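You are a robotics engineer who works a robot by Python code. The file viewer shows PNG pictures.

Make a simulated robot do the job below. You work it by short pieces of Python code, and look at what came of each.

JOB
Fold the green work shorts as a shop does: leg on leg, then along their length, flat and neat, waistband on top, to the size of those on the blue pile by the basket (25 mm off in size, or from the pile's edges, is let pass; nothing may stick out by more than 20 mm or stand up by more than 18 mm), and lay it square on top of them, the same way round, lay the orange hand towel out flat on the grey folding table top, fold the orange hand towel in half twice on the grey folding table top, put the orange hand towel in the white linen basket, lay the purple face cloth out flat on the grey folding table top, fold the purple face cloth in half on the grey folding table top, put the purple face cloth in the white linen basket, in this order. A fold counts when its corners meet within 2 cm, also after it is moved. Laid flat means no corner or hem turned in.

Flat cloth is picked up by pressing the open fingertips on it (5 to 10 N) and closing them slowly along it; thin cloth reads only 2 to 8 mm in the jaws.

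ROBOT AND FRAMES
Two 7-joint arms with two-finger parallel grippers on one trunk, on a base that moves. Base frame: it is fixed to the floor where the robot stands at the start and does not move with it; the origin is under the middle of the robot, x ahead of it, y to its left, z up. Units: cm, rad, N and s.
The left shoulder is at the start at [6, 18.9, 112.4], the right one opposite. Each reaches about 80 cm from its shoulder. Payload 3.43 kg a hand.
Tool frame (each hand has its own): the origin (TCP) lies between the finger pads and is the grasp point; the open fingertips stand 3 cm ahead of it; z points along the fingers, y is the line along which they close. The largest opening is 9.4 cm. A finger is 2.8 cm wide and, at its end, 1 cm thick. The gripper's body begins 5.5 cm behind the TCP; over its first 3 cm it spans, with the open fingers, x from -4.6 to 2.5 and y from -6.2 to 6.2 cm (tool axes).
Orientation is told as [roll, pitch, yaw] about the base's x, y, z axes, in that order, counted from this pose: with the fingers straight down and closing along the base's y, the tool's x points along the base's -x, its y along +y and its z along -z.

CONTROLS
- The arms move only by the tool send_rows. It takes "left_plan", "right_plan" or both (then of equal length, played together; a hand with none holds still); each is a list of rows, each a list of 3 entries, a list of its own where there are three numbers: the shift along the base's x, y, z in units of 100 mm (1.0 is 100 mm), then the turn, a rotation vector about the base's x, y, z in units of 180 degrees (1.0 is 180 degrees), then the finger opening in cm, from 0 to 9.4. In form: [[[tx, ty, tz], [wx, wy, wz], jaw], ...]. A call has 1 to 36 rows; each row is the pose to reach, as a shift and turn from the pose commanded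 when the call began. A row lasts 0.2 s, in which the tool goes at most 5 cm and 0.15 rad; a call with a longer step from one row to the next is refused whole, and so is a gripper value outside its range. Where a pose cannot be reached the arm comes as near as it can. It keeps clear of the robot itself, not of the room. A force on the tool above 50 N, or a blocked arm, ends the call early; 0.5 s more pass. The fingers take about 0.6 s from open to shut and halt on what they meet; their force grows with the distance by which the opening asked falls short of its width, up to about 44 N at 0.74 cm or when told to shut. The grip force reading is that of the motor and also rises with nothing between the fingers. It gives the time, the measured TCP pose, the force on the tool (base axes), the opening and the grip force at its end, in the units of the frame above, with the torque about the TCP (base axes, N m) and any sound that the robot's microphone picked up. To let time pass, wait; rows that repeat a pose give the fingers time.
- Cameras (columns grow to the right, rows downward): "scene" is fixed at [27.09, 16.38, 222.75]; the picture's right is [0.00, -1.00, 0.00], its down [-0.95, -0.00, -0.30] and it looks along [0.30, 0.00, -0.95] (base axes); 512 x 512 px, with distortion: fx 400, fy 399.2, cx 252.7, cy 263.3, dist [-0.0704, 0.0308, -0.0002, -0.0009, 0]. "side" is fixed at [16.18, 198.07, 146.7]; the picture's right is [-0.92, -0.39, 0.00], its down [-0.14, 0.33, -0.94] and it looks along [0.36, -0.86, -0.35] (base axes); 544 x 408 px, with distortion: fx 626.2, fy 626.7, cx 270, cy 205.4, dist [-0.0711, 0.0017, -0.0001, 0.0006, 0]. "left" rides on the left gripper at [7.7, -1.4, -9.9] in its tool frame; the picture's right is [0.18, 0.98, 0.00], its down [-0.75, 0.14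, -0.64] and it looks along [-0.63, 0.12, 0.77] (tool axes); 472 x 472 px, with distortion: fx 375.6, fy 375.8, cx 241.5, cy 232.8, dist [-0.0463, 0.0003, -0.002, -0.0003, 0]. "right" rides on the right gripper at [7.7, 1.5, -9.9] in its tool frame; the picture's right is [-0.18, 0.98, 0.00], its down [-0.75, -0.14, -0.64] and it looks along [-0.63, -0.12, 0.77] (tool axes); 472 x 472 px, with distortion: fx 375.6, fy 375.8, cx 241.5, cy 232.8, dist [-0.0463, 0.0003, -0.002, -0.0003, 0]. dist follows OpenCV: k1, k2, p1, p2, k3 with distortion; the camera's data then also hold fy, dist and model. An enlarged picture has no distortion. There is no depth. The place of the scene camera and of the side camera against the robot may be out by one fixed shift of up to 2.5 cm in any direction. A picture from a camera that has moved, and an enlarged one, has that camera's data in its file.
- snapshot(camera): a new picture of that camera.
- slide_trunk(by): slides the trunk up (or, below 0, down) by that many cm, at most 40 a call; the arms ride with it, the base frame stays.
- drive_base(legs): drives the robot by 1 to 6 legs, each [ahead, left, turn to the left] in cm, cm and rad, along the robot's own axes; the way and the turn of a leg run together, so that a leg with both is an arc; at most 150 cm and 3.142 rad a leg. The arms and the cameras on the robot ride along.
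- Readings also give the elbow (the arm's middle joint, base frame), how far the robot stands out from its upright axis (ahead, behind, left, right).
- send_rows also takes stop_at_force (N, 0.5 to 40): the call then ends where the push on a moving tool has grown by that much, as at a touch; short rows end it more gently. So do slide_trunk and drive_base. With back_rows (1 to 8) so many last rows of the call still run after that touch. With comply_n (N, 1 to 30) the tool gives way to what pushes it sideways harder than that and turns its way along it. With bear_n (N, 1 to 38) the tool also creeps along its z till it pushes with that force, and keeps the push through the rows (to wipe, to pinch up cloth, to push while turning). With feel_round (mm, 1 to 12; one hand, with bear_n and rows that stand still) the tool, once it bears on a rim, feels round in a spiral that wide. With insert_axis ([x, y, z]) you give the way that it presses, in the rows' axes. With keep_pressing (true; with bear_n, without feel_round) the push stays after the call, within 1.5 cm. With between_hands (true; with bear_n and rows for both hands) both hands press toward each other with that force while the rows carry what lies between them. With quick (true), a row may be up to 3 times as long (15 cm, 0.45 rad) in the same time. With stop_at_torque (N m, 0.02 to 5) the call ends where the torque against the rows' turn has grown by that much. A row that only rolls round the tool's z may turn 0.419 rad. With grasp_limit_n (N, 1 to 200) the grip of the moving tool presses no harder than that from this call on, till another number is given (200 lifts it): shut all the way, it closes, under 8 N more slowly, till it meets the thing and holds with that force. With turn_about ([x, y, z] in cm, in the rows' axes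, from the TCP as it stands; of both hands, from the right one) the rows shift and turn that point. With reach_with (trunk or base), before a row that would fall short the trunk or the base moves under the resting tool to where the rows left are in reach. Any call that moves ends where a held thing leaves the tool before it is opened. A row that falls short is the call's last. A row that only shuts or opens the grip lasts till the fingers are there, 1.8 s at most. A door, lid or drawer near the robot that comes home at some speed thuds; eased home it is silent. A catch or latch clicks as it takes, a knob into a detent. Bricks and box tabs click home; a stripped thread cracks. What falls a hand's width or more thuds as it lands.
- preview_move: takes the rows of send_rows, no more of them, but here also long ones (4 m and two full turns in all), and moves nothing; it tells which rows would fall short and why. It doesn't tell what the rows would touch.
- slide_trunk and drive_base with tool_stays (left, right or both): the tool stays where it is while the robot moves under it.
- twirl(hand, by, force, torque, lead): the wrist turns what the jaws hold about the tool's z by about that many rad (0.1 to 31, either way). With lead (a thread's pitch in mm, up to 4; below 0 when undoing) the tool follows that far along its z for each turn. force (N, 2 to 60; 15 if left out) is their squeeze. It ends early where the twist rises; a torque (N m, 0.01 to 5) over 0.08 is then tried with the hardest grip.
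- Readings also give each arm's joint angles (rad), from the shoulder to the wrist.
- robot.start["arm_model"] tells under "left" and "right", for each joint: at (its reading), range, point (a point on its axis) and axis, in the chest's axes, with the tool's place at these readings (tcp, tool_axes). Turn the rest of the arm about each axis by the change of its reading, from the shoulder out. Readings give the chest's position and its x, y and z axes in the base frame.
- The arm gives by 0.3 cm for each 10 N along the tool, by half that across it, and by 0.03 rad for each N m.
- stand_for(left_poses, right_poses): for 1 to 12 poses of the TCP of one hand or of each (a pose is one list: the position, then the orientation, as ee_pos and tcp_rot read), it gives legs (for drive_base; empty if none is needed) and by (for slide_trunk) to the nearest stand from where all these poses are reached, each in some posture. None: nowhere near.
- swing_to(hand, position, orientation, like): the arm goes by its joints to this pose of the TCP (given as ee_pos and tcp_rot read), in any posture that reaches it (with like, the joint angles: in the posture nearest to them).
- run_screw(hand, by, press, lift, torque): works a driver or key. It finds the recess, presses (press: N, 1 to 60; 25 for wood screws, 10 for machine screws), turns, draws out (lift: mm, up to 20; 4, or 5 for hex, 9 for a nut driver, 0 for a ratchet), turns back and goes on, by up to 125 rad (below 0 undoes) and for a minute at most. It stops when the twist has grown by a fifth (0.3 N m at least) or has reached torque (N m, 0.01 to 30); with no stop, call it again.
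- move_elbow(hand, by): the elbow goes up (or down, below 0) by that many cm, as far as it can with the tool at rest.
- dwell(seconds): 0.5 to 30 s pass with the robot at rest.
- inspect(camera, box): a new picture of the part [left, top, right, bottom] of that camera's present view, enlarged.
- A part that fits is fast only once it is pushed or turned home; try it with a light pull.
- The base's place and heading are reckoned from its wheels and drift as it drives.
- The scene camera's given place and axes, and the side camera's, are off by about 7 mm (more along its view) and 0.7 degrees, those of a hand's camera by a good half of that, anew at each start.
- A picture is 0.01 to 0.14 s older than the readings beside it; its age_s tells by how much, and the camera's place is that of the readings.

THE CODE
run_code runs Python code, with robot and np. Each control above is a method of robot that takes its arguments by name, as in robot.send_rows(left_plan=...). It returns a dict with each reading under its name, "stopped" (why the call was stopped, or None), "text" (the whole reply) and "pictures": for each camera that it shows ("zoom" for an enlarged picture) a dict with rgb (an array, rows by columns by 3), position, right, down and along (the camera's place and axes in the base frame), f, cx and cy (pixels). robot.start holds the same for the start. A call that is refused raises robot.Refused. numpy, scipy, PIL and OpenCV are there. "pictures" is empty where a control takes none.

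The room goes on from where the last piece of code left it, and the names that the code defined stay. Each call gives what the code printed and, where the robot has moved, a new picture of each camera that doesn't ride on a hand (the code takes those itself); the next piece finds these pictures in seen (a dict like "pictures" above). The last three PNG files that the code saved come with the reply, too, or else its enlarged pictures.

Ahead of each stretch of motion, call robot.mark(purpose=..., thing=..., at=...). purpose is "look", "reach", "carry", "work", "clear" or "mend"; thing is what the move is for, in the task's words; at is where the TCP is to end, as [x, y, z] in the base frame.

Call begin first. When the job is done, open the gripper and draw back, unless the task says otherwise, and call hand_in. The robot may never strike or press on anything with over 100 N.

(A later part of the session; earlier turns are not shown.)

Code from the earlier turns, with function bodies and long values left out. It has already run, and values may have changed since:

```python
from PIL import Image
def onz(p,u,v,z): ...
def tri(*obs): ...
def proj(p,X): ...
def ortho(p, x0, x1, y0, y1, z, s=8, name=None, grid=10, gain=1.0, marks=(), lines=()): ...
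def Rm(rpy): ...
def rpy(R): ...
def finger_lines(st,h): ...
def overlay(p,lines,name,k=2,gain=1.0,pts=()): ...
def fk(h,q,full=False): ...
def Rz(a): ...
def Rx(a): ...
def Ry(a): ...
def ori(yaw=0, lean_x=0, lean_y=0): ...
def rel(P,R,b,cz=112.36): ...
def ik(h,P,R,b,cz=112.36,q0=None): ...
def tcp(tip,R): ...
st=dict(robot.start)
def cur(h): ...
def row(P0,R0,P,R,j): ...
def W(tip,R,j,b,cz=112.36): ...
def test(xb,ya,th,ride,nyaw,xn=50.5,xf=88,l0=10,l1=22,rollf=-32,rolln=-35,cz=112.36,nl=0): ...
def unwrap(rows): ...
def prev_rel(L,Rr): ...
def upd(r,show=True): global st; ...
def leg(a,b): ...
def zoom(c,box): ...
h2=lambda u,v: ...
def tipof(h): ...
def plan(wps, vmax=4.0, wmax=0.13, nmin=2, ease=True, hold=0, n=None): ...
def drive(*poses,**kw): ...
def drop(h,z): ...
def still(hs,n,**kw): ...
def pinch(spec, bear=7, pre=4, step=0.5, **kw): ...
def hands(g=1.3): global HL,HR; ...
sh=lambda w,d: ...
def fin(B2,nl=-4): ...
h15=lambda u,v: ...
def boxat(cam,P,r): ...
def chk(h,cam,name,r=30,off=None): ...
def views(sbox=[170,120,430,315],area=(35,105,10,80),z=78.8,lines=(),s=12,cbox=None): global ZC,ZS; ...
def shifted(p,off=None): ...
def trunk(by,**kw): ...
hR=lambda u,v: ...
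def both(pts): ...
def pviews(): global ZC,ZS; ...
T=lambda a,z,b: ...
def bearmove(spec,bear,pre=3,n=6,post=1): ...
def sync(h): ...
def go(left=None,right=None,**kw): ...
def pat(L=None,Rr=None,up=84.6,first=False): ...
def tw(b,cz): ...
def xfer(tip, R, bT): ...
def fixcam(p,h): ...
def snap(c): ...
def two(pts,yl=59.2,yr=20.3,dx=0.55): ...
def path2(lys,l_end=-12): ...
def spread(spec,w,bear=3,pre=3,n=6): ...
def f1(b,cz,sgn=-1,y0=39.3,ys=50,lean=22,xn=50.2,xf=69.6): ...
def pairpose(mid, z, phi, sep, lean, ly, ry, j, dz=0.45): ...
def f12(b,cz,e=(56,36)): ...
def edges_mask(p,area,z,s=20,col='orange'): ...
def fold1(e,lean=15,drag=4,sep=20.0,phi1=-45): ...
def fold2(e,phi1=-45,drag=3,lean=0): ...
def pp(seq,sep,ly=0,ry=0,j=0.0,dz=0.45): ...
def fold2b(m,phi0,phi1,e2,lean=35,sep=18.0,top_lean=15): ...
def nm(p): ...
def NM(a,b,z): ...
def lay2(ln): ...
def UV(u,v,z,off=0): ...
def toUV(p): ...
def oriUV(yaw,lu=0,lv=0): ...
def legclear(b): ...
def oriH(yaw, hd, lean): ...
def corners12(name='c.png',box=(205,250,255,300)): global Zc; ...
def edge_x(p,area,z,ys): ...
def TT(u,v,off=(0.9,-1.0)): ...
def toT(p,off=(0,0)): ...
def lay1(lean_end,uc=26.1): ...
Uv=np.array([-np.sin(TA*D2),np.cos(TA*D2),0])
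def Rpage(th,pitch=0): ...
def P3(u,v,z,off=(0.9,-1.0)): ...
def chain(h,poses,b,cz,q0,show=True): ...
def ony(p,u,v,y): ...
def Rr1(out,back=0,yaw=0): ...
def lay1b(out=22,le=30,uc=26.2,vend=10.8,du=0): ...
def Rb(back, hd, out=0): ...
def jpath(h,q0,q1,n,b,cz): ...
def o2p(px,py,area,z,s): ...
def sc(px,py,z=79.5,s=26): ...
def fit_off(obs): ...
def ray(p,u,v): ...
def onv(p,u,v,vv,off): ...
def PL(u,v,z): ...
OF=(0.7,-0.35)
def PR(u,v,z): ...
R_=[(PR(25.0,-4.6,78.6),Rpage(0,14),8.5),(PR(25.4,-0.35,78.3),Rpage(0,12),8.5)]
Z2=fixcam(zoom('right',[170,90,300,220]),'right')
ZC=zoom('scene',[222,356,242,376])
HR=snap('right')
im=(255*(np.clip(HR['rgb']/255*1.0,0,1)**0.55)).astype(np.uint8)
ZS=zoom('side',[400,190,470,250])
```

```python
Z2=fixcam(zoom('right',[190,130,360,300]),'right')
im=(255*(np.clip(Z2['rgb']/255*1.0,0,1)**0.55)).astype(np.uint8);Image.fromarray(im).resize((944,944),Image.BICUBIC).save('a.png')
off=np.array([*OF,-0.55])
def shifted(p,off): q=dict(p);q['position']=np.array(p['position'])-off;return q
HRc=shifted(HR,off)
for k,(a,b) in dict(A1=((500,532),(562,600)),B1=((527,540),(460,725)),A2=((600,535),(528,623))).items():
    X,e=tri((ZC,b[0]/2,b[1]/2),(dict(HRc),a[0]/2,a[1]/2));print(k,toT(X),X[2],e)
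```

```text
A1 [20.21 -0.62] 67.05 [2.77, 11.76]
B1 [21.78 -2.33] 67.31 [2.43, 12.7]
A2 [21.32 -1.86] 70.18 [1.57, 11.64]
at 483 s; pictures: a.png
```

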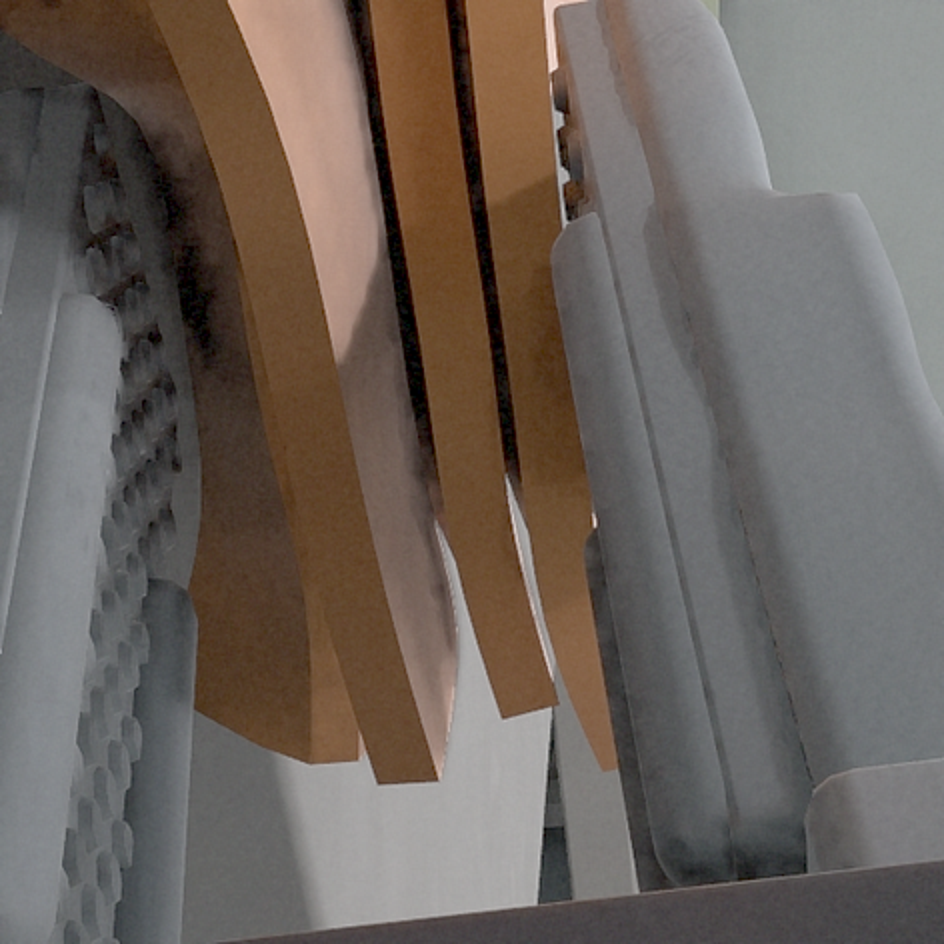

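```python
def onu(p,u,v,uu,off):
    o,d=ray(p,u,v);o=o-np.array(off);t=(uu-toT(o)[0])/(d@Uv);X=o+t*d;return np.r_[toT(X),X[2]]
print(ZC['rgb'].shape,Z2['rgb'].shape,HR['position'],Z2['position'])
scn={}
for k,(u,v,z) in dict(A1=(562,600,79.5),B1=(460,725,80),A2=(528,623,81.2)).items():
    scn[k]=toT(onz(ZC,u/2,v/2,z));print(k,scn[k])
for k,(u,v,uu) in dict(A1=(335,762,scn['A1'][0]),B1=(408,782,scn['B1'][0]),B2=(529,712,scn['A2'][0]+0.45),A2=(622,768,scn['A2'][0])).items(): print(k,onu(Z2,u/2,v/2,uu,off))
print('tip',toT(tipof('right')-off),(tipof('right')-off)[2])
```

```text
(512, 512, 3) (472, 472, 3) [22.74 33.5  82.48] [22.74 33.5  82.48]
A1 [21.57 -3.13]
B1 [22.79 -4.47]
A2 [21.89 -3.44]
A1 [21.57 -3.03 79.6 ]
B1 [22.79 -4.41 80.5 ]
B2 [22.34 -3.32 81.23]
A2 [21.89 -3.48 81.88]
tip [25.35 -1.43] 80.1411909851888
at 483 s; pictures: none, as the robot has not moved
```

```python
r=go(right=[(PR(25.4,-1.6,79.3),Rpage(0,4),6.0),(PR(25.4,-0.45,78.6),Rpage(0,0),7.6)],vmax=0.6,wmax=0.04)
print(st['right_joint angles'])
ZC=zoom('scene',[222,356,242,376]);overlay(ZC,[],'t.png',gain=1.2)
Z2=fixcam(zoom('right',[130,60,370,300]),'right')
im=(255*(np.clip(Z2['rgb']/255*1.0,0,1)**0.55)).astype(np.uint8);Image.fromarray(im).resize((944,944),Image.BICUBIC).save('a.png')
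ZS=zoom('side',[400,190,470,250]);overlay(ZS,[],'s.png',gain=1.4)
```

```text
t 484.5 stopped: None base [-4.39, 35.1, 0.064] cz [-4.15, 35.25, 122.99]
  left tip [ 35.09  55.17 104.6 ] rot [0.004, 0.002, 0.588] F [0.2, 0.6, 0.2] jaw 4.89 grip 0.1
  right tip [36.96 26.58 78.11] rot [1.571, 0.0, -1.508] F [-1.2, 1.5, -1.6] jaw 7.57 grip 0.0
  extra {"right joints allow a turn about the tool's z of": [1.047, -2.967]}
[-0.606, 1.791, 0.78, 0.984, 0.648, -1.909, 1.817]
at 485 s; pictures: scene, side, t.png, a.png, s.png
```

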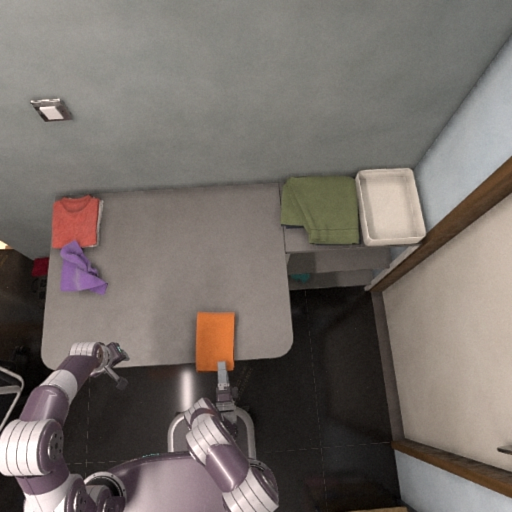

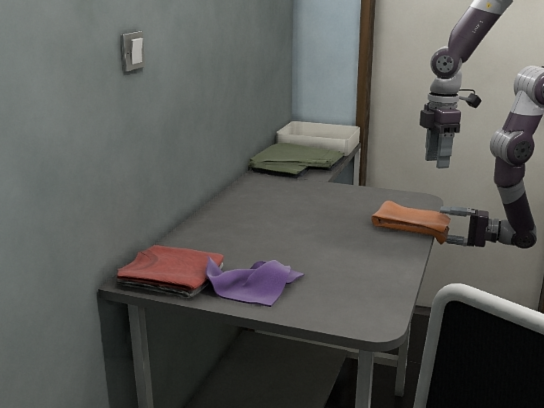

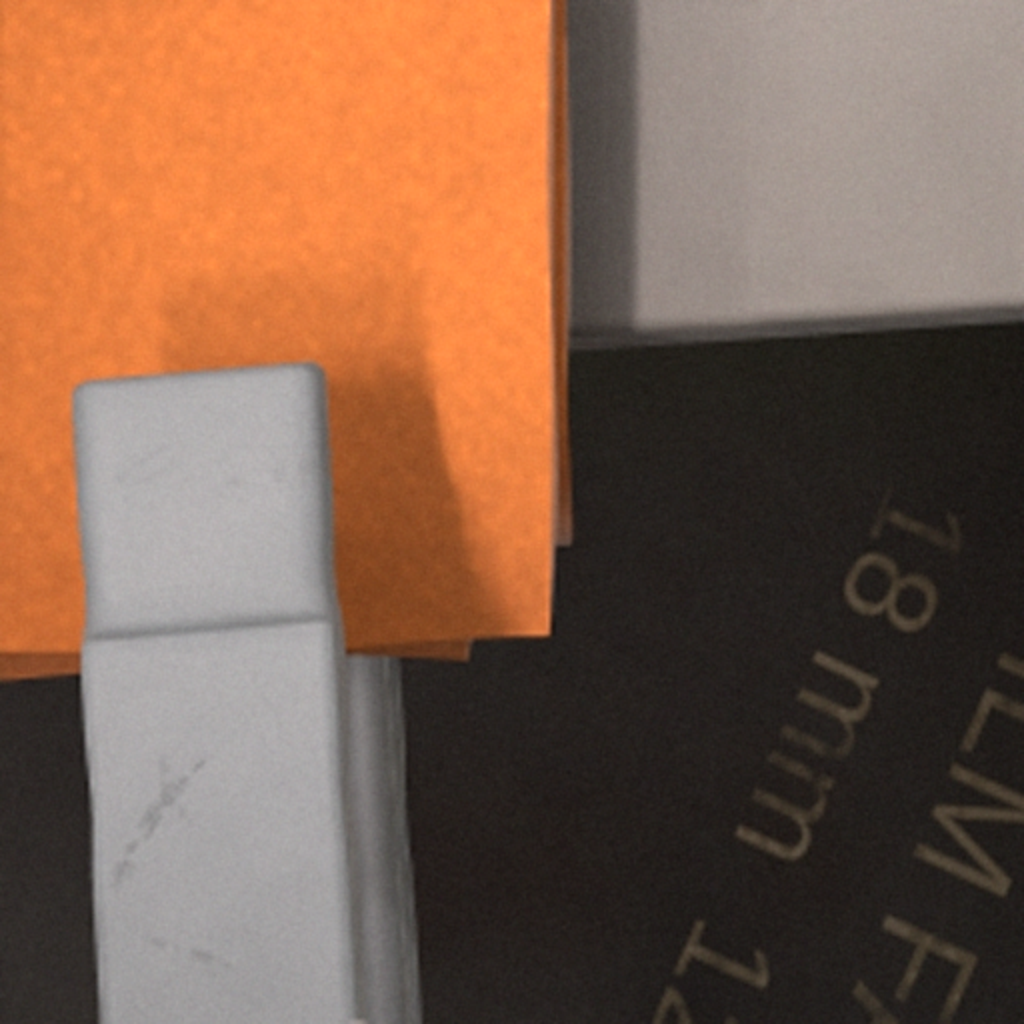

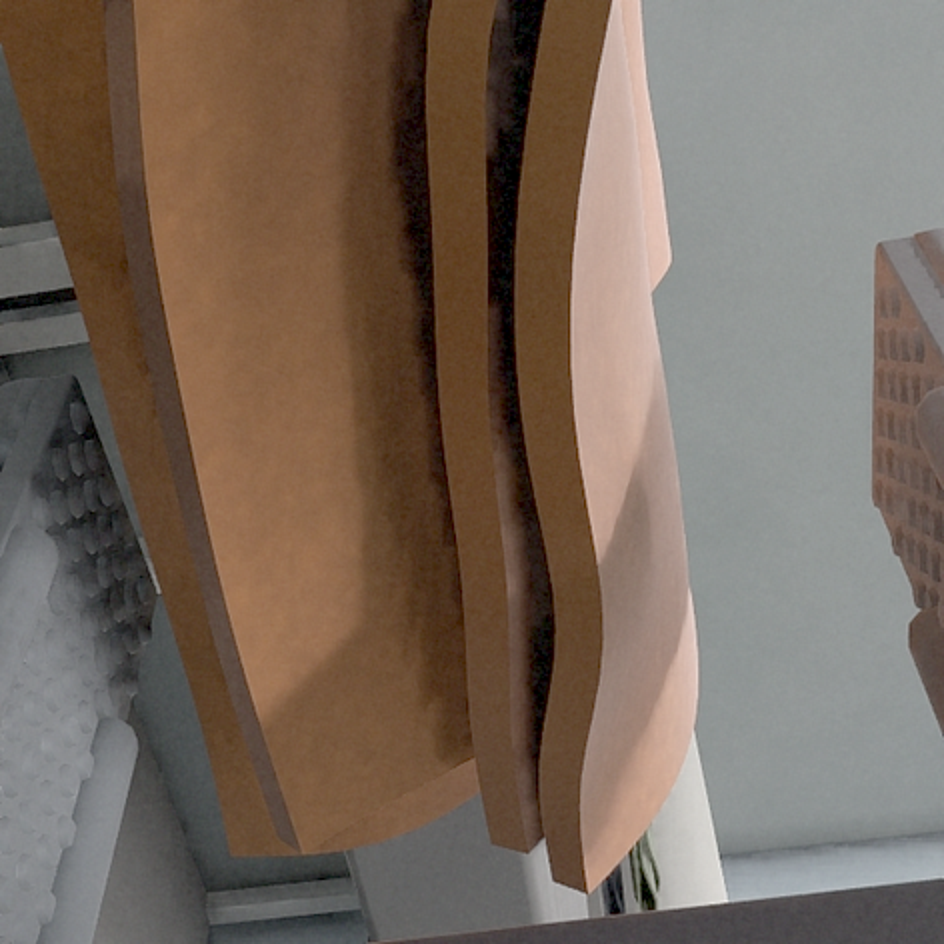

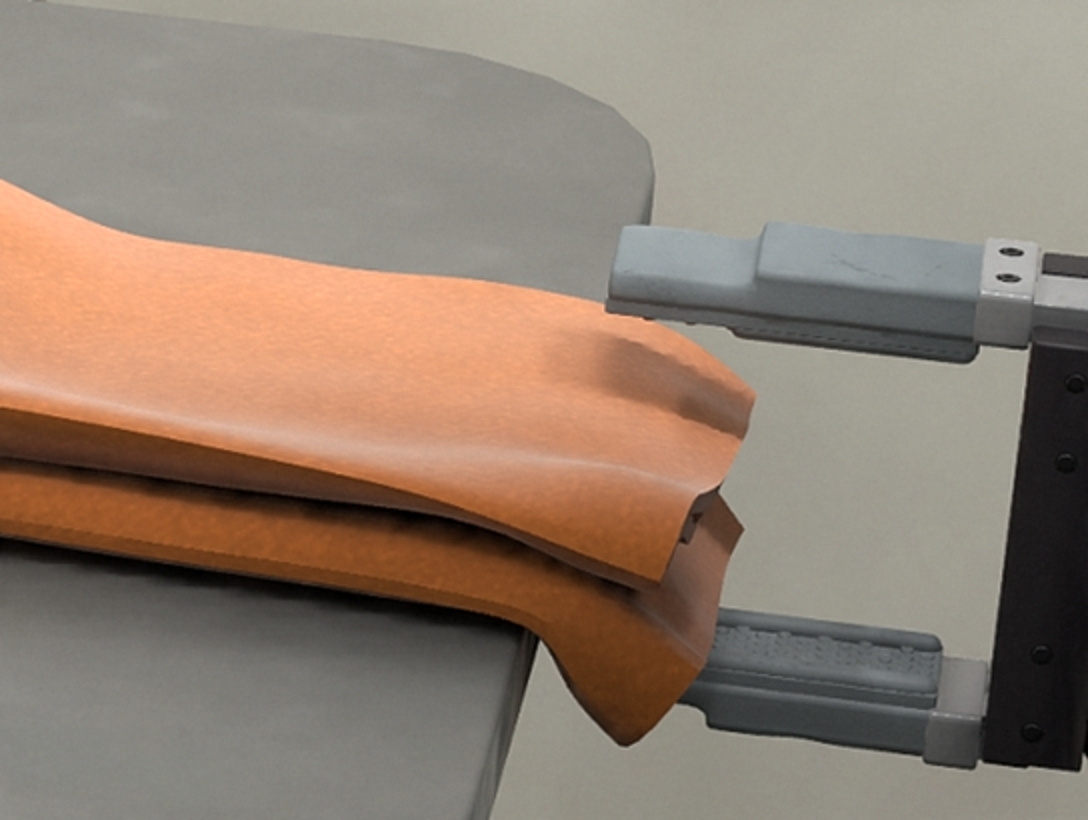

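```python
scn={}
for k,(u,v,z) in dict(A1=(572,545,76.6),B1=(470,660,76.8),A2=(550,635,79.3)).items():
    scn[k]=toT(onz(ZC,u/2,v/2,z));print(k,scn[k])
for k,(u,v,uu) in dict(A1=(245,855,scn['A1'][0]),B1=(290,848,scn['B1'][0]),B2=(512,848,scn['A2'][0]+0.45),A2=(570,886,scn['A2'][0])).items(): print(k,onu(Z2,u/2,v/2,uu,off))
print('tip',toT(tipof('right')-off),(tipof('right')-off)[2])
# A1 and B1 hems at the finger's place
for nm,(u,v) in dict(A1low=(150,560),B1=(205,560)).items(): print(nm,[onu(Z2,u/2,v/2,uu,off) for uu in(24,25.4,26.8)])
```

```text
A1 [21.54 -2.36]
B1 [22.8  -3.61]
A2 [21.73 -3.5 ]
A1 [21.54 -2.1  75.31]
B1 [22.8  -3.33 76.25]
B2 [22.18 -3.13 78.41]
A2 [21.73 -3.34 78.94]
tip [25.31 -0.4 ] 78.66061101961108
A1low [array([24.  ,  0.42, 74.58]), array([25.4 , -1.73, 75.37]), array([26.8 , -3.88, 76.16])]
B1 [array([24.  ,  0.24, 75.27]), array([25.4 , -1.88, 75.95]), array([26.8 , -4.  , 76.63])]
at 485 s; pictures: none, as the robot has not moved
```

```python
arc=[(-0.45,75.2,7.0),(-1.05,75.9,6.3),(-1.6,76.8,5.4),(-1.95,77.7,4.3),(-2.05,78.45,3.2)]
R_=[(PR(25.4,v,zl+w/2),Rpage(0,0),w) for v,zl,w in arc]
r=go(right=R_,vmax=0.3,ease=False)
ZC=zoom('scene',[222,356,242,376]);overlay(ZC,[],'b.png',gain=1.2)
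Z2=fixcam(zoom('right',[170,110,370,310]),'right')
im=(255*(np.clip(Z2['rgb']/255*1.0,0,1)**0.55)).astype(np.uint8);Image.fromarray(im).resize((944,944),Image.BICUBIC).save('a.png')
ZS=zoom('side',[400,190,470,250]);overlay(ZS,[],'s.png',gain=1.4)
```

```text
t 486.7 stopped: None base [-4.39, 35.1, 0.064] cz [-4.15, 35.27, 123.05]
  left tip [ 35.09  55.19 104.59] rot [0.004, 0.002, 0.588] F [0.0, 0.2, 0.4] jaw 4.89 grip 0.1
  right tip [35.38 26.53 79.54] rot [1.565, -0.001, -1.506] F [-1.3, 1.8, -2.2] jaw 3.17 grip 0.2
  extra {"right joints allow a turn about the tool's z of": [0.0, -0.698]}
at 487 s; pictures: scene, side, b.png, a.png, s.png
```

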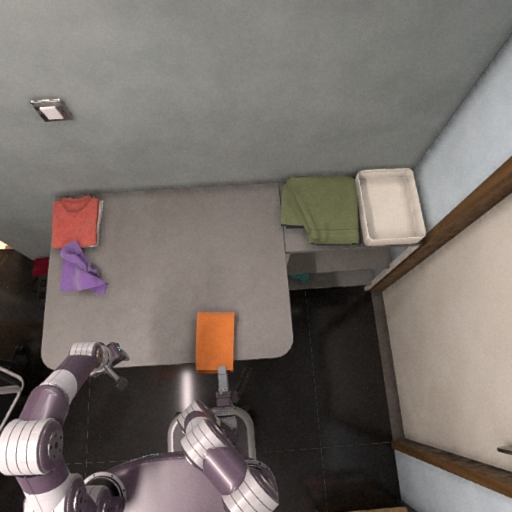

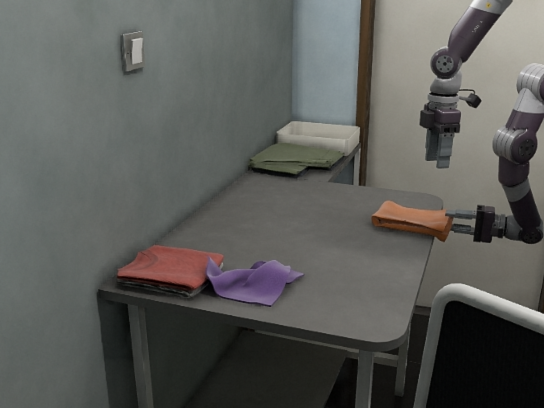

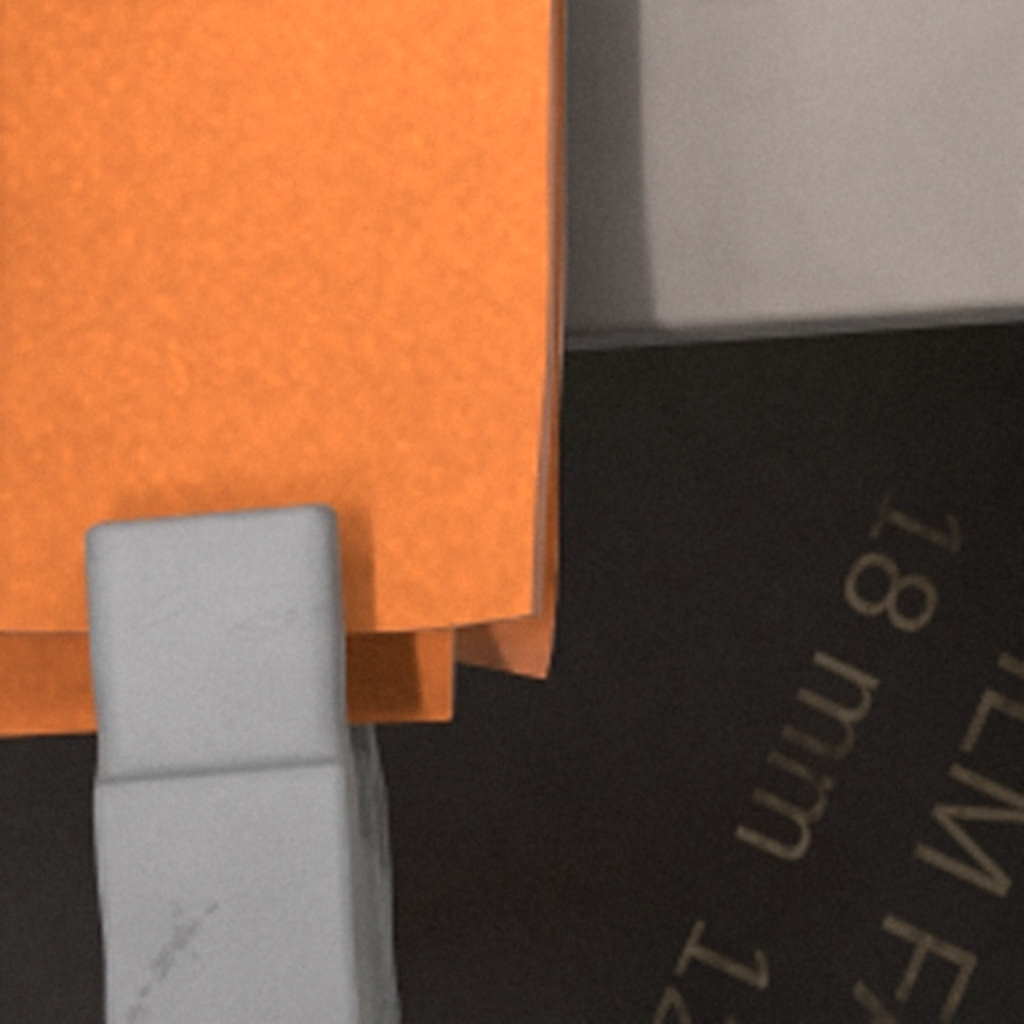

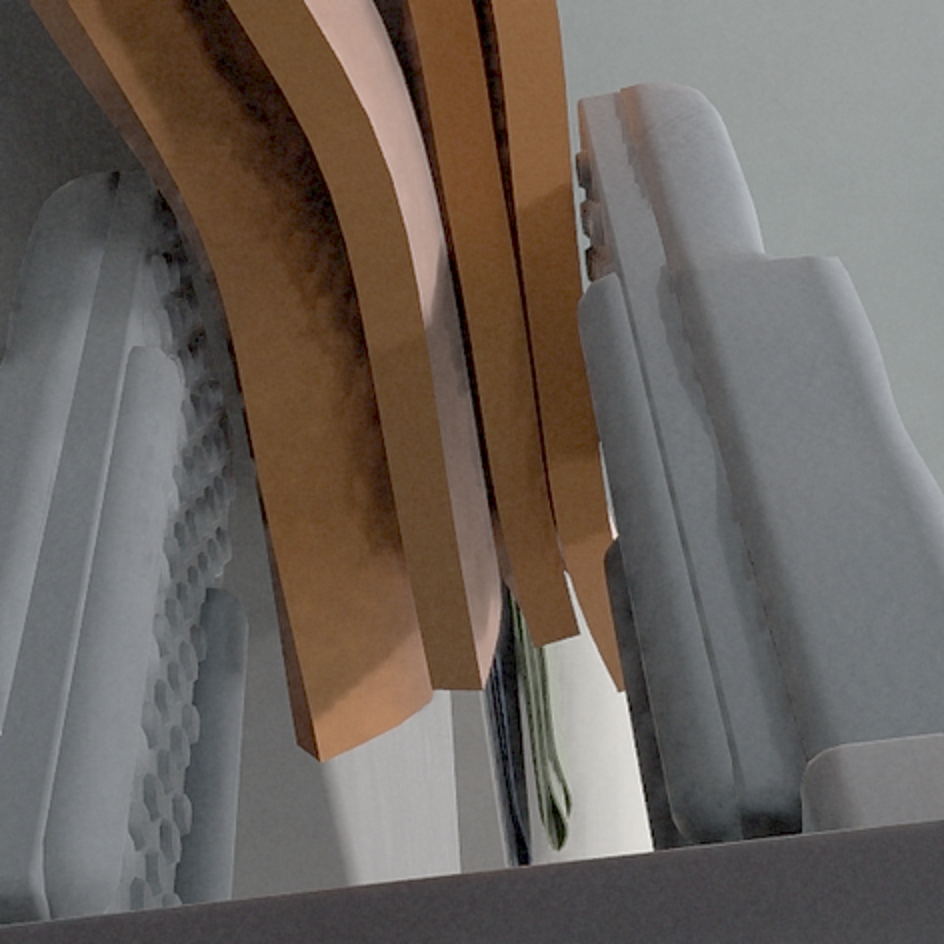

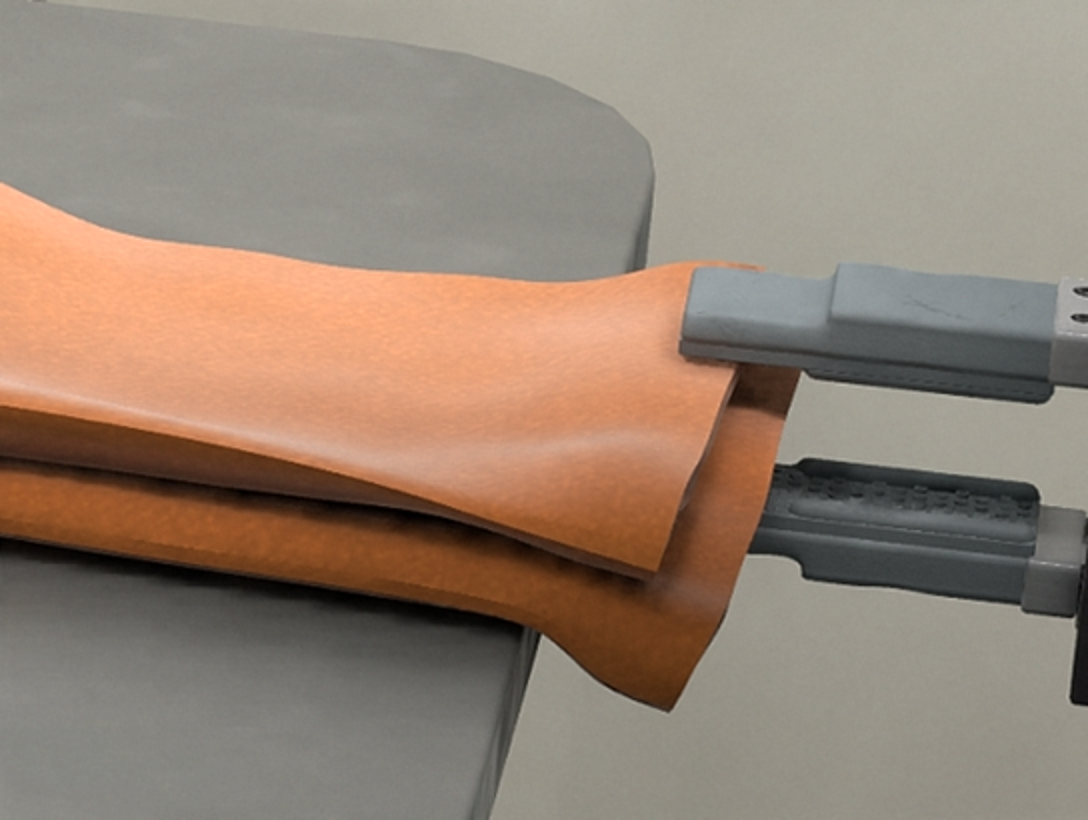

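```python
robot.mark(purpose='reach',thing='orange hand towel',at=list(tcp(PR(25.4,-2.05,79.1),Rpage(0,0))))
r=go(right=[(PR(25.4,-2.05,79.45),Rpage(0,0),1.7),(PR(25.4,-2.05,79.15),Rpage(0,0),0.0)],n=4,ease=False,hold=2)
ZC=zoom('scene',[222,356,242,376]);overlay(ZC,[],'b.png',gain=1.2)
Z2=fixcam(zoom('right',[170,110,370,310]),'right')
im=(255*(np.clip(Z2['rgb']/255*1.0,0,1)**0.55)).astype(np.uint8);Image.fromarray(im).resize((944,944),Image.BICUBIC).save('a.png')
ZS=zoom('side',[400,190,470,250]);overlay(ZS,[],'s.png',gain=1.4)
```

```text
PREVIEW 6 rows: right hand would fall short: row 1, 2, 3, 4, 5, 6 (row 1: the arm would meet the robot's body; short by 0.3 cm and 0.0 rad; the last pose is in reach with the trunk moved by -5.0 cm; with reach_with the robot looks for a place from which the rows are in reach)
Traceback (most recent call last):
  File "code205", line 2, in <module>
    r=go(right=[(PR(25.4,-2.05,79.45),Rpage(0,0),1.7),(PR(25.4,-2.05,79.15),Rpage(0,0),0.0)],n=4,ease=False,hold=2)
  File "code58", line 7, in go
    r=_go(left=left,right=right,**kw)
  File "code17", line 49, in go
    raise RuntimeError('not in reach')
RuntimeError: not in reach
at 487 s; pictures: scene, side
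```

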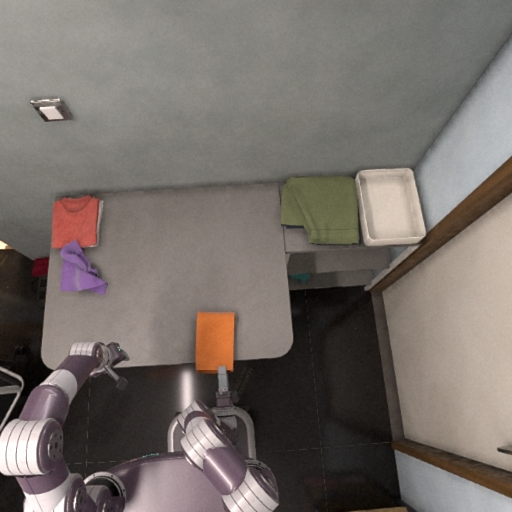

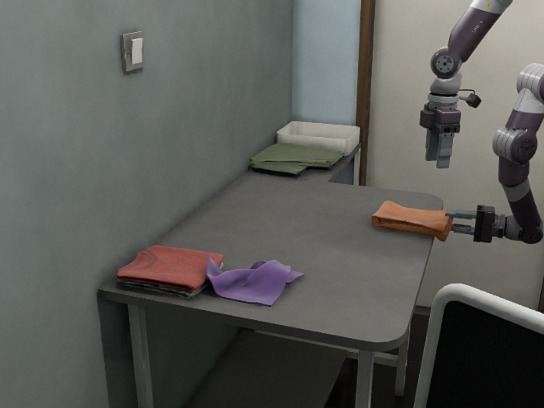

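```python
ok=None
for tilt,zc in((3,79.4),(4,79.5),(3,79.7),(2,80.0),(0,80.05)):
    w=[(PR(25.4,-2.0,(zc+80.05)/2),Rpage(0,tilt/2),1.9),(PR(25.4,-1.97,zc),Rpage(0,tilt),0.0)]
    pl,_=plan({'right':w},4,0.13,hold=2,n=4,ease=False);t=robot.preview_move(**pl)['text'];print(tilt,zc,t[:80])
    if 'every row' in t: ok=w;break
r=go(right=ok,n=4,ease=False,hold=2)
ZC=zoom('scene',[222,356,242,376]);overlay(ZC,[],'b.png',gain=1.2)
Z2=fixcam(zoom('right',[170,110,370,310]),'right')
im=(255*(np.clip(Z2['rgb']/255*1.0,0,1)**0.55)).astype(np.uint8);Image.fromarray(im).resize((944,944),Image.BICUBIC).save('a.png')
ZS=zoom('side',[400,190,470,250]);overlay(ZS,[],'s.png',gain=1.4)
```

```text
3 79.4 every row is in reach
t 488.0 stopped: None base [-4.39, 35.1, 0.064] cz [-4.14, 35.25, 123.04]
  left tip [ 35.09  55.17 104.59] rot [0.004, 0.002, 0.588] F [-0.1, 0.8, 0.3] jaw 4.89 grip 0.1
  right tip [35.42 26.49 79.  ] rot [1.52, 0.0, -1.506] F [-0.8, 1.4, -1.5] jaw 0.88 grip 44.3
  extra {'left_mean force': [0.05, 0.44, 0.33], 'right_mean force': [-0.95, 1.43, -1.5], "right joints allow a turn about the tool's z of": [1.047, -2.967]}
at 488 s; pictures: scene, side, b.png, a.png, s.png
```

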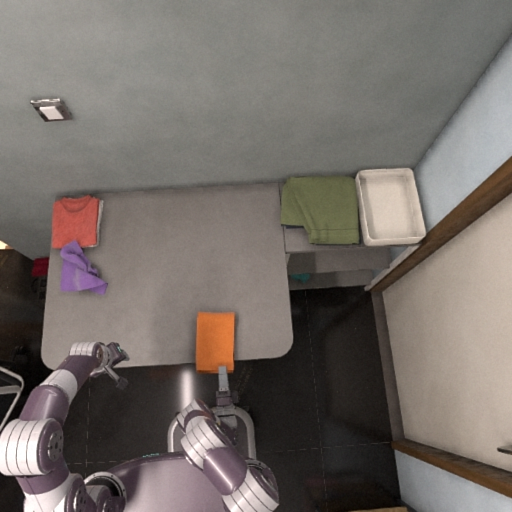

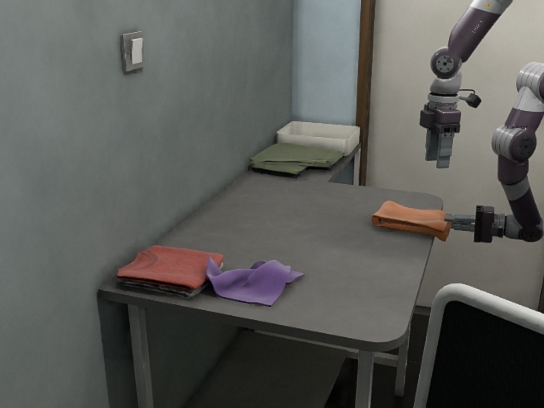

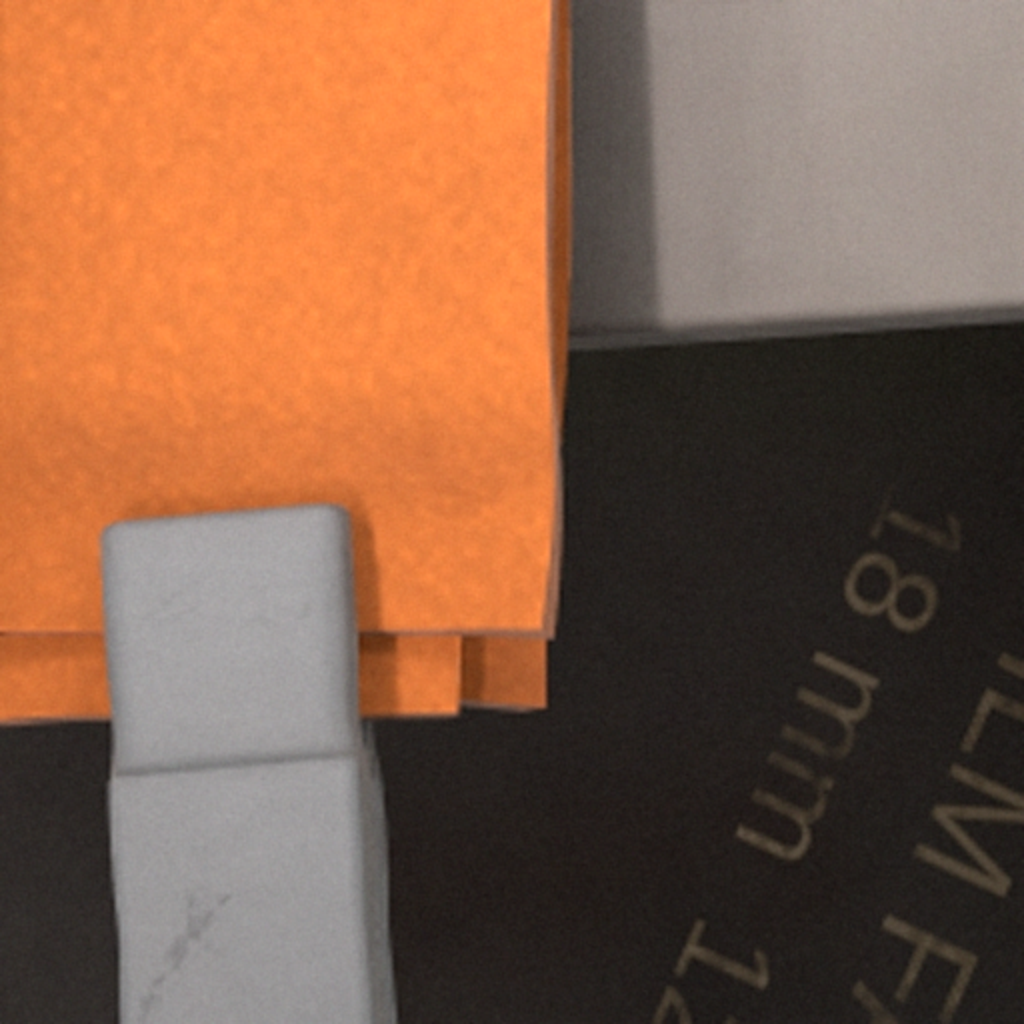

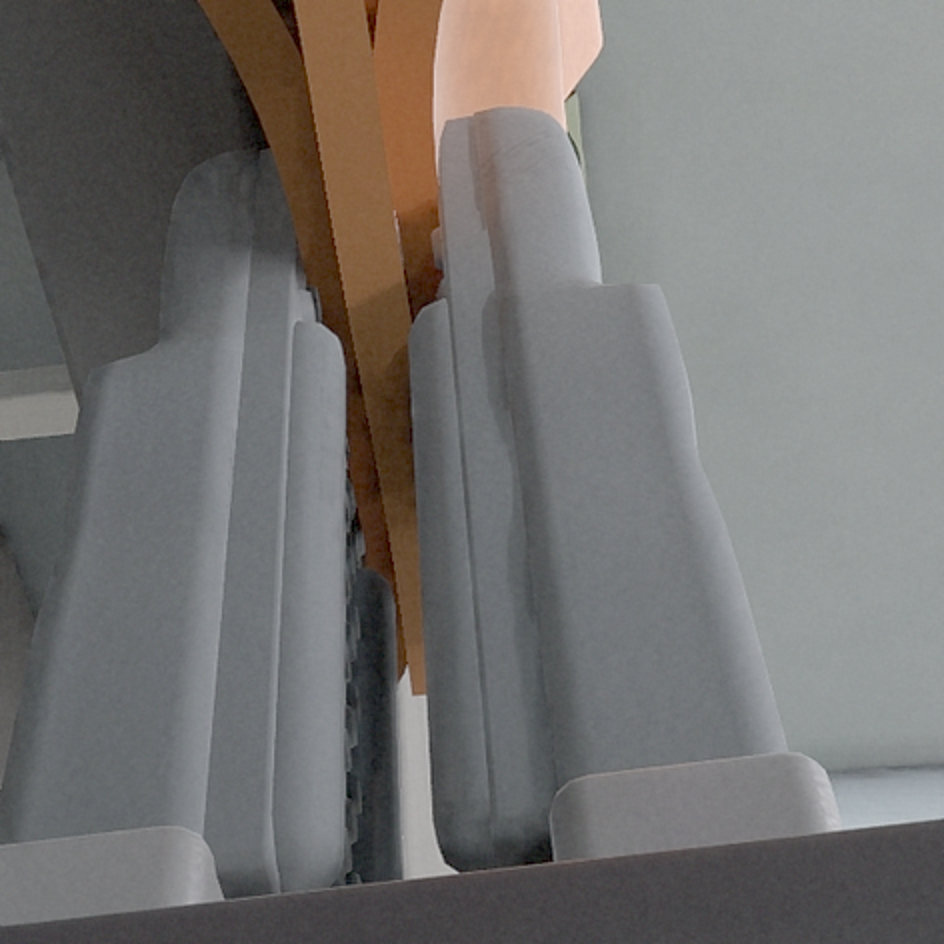

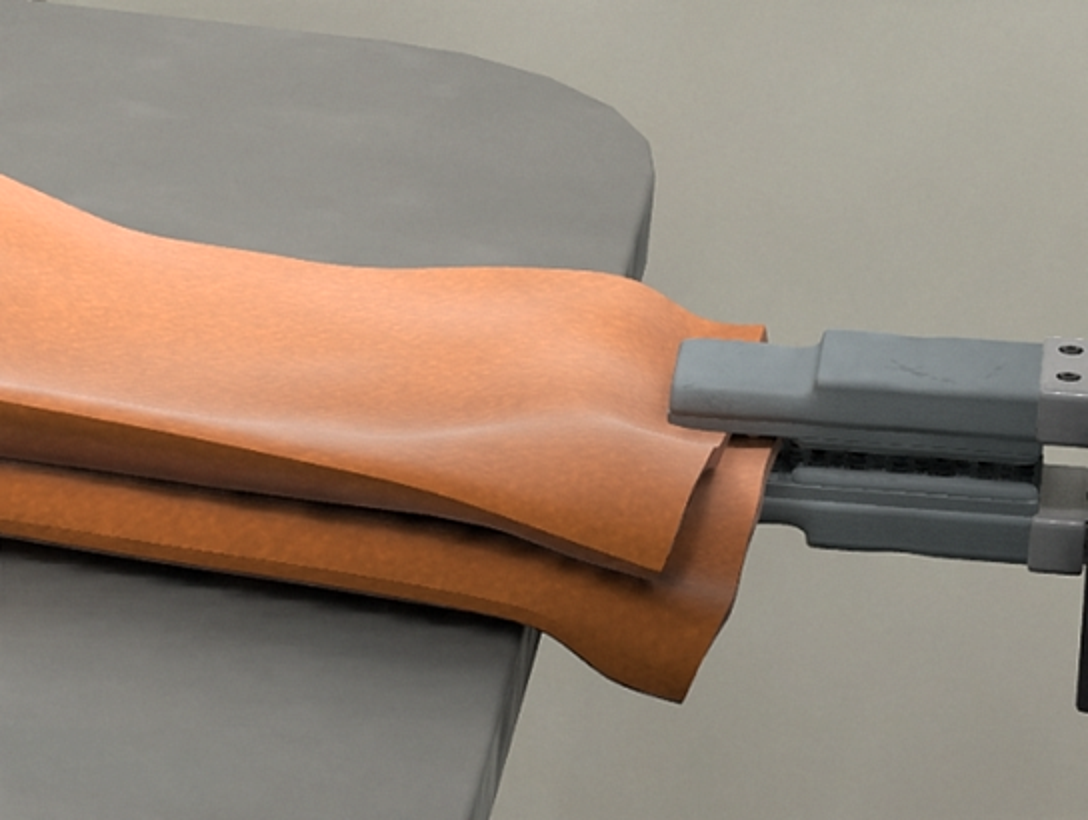

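```python
robot.mark(purpose='carry',thing='orange hand towel',at=[84,-39.5,85])
lp=[(25.3,-0.6,82.5,5),(25,2.5,87.5,8),(24.5,7,93.5,8),(24,11.5,100,8),(23,14,106,8),(22,14.5,108.5,8)]
r=go(right=[(PR(u,v,z),Rpage(0,t),0) for u,v,z,t in lp],vmax=1.8)
print(st['right_joint angles'])
ZS=zoom('side',[330,100,470,250]);overlay(ZS,[],'s.png',gain=1.4)
HR=snap('right');overlay(HR,[],'a.png',gain=1.3)
ZC=zoom('scene',[180,270,270,360]);overlay(ZC,[],'b.png',gain=1.2)
```

```text
t 493.0 stopped: None base [-4.39, 35.1, 0.064] cz [-4.09, 35.22, 123.07]
  left tip [ 35.1   55.14 104.6 ] rot [0.004, 0.002, 0.588] F [-0.1, 0.4, 0.5] jaw 4.89 grip 0.0
  right tip [ 52.12  24.15 108.07] rot [1.426, 0.0, -1.512] F [-1.0, 1.3, -1.9] jaw 0.88 grip 44.0
  extra {"right joints allow a turn about the tool's z of": [1.396, -4.538]}
[-0.166, 0.572, 0.641, 1.988, 0.168, -1.489, 1.581]
at 493 s; pictures: scene, side, s.png, a.png, b.png
```

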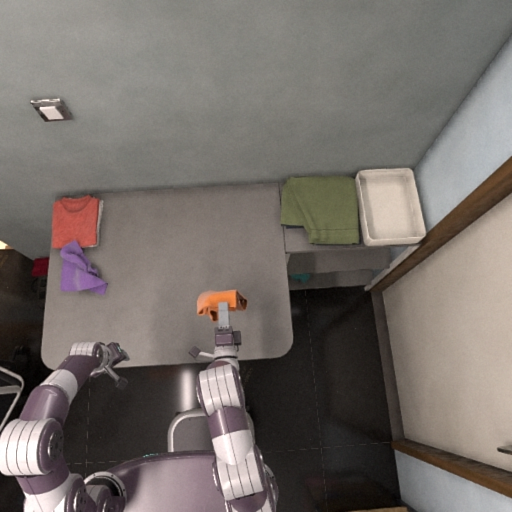

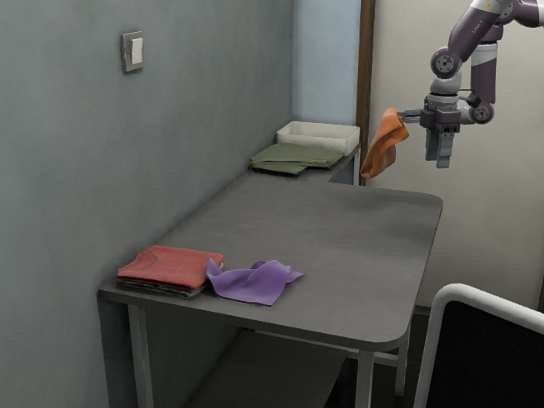

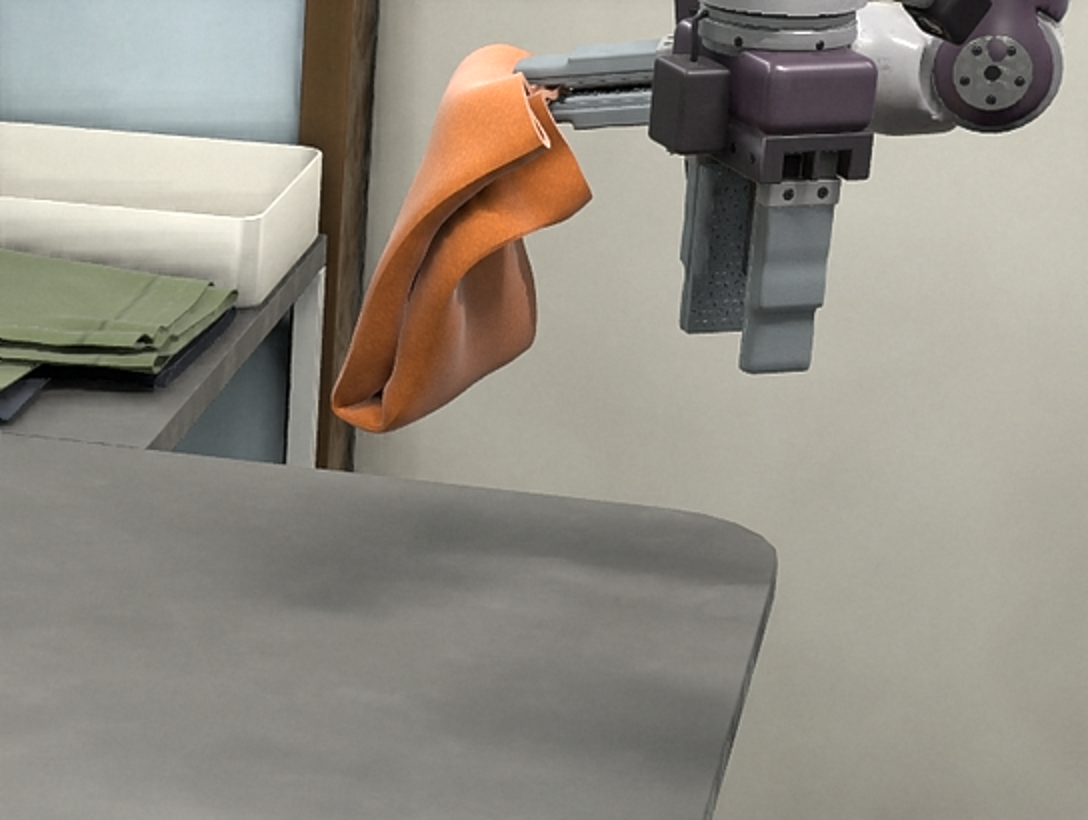

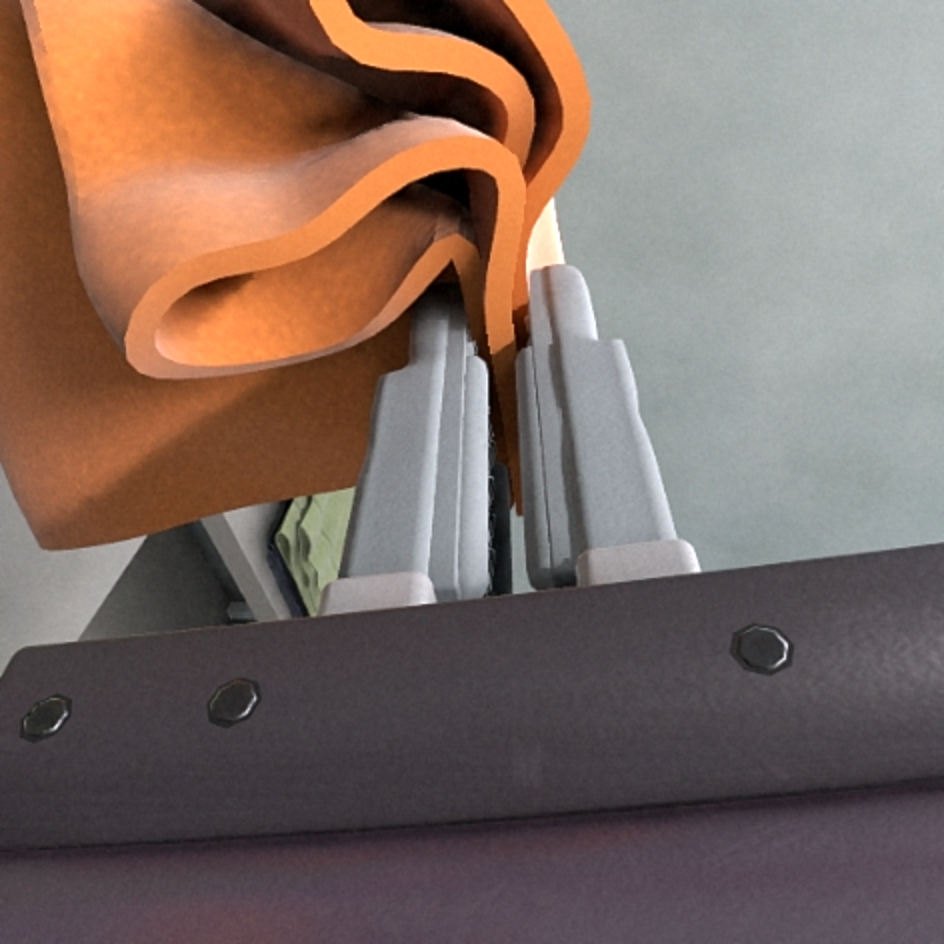

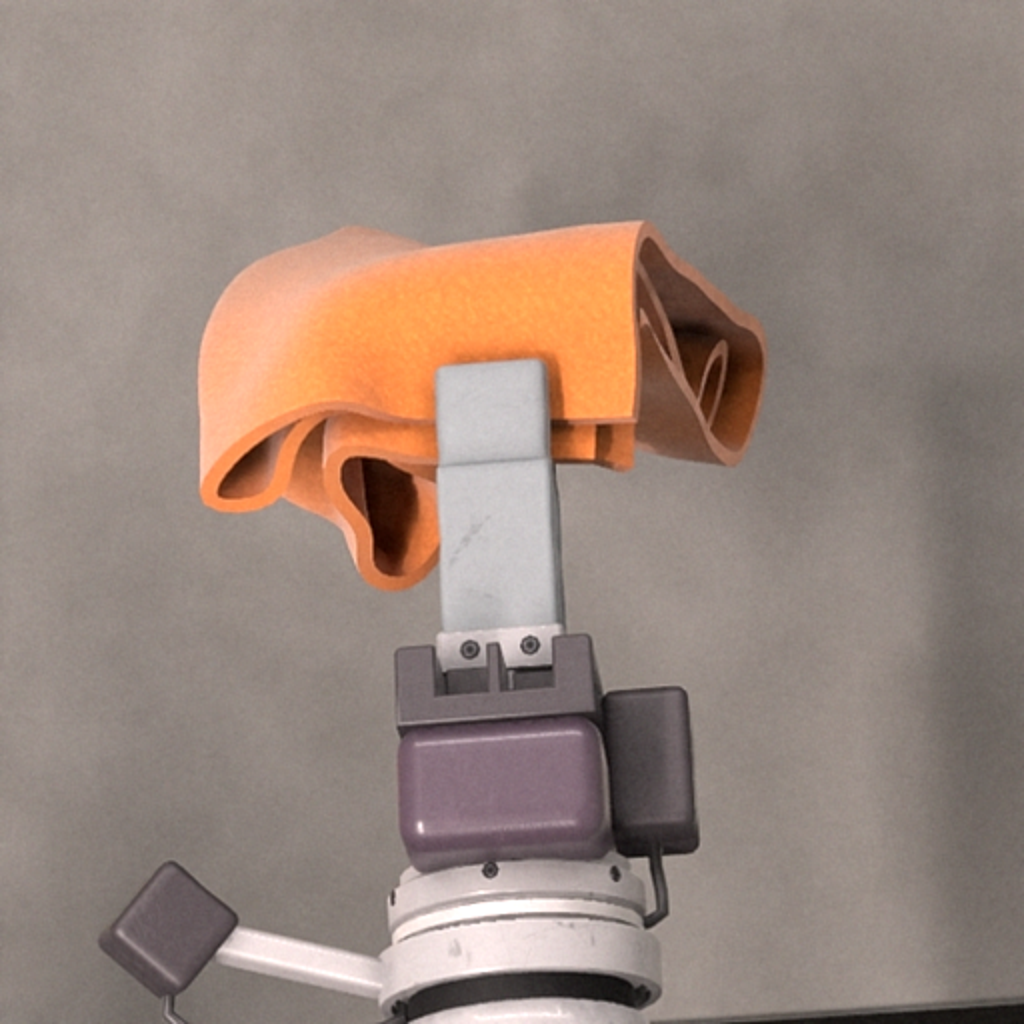

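```python
from PIL import Image
sc=snap('scene'); sd=snap('side'); rr=snap('right')
Image.fromarray(sc['rgb']).resize((1024,1024),Image.LANCZOS).save('a.png')
Image.fromarray(sd['rgb']).resize((1088,816),Image.LANCZOS).save('b.png')
Image.fromarray(rr['rgb']).resize((944,944),Image.LANCZOS).save('c.png')
import types
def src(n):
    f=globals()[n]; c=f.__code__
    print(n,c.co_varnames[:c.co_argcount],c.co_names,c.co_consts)
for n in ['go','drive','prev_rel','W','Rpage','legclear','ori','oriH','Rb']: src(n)
```

```text
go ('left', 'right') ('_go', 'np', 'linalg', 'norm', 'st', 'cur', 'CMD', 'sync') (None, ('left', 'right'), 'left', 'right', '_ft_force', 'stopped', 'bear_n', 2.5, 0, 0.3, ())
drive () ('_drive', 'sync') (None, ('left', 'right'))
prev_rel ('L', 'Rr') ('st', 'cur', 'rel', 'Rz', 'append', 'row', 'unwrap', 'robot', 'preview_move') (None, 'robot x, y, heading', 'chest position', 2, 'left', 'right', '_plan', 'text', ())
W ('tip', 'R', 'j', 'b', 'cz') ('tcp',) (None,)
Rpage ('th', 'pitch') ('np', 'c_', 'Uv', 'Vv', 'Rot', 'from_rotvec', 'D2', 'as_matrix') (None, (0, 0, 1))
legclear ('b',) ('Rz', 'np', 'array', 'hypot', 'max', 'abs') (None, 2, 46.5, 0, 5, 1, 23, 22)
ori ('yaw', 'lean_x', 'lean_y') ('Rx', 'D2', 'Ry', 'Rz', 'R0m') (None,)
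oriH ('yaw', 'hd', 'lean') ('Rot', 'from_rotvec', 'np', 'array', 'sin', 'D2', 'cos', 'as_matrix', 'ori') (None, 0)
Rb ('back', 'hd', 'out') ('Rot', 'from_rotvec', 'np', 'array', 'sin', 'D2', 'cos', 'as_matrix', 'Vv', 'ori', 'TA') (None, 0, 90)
at 493 s; pictures: a.png, b.png, c.png
```

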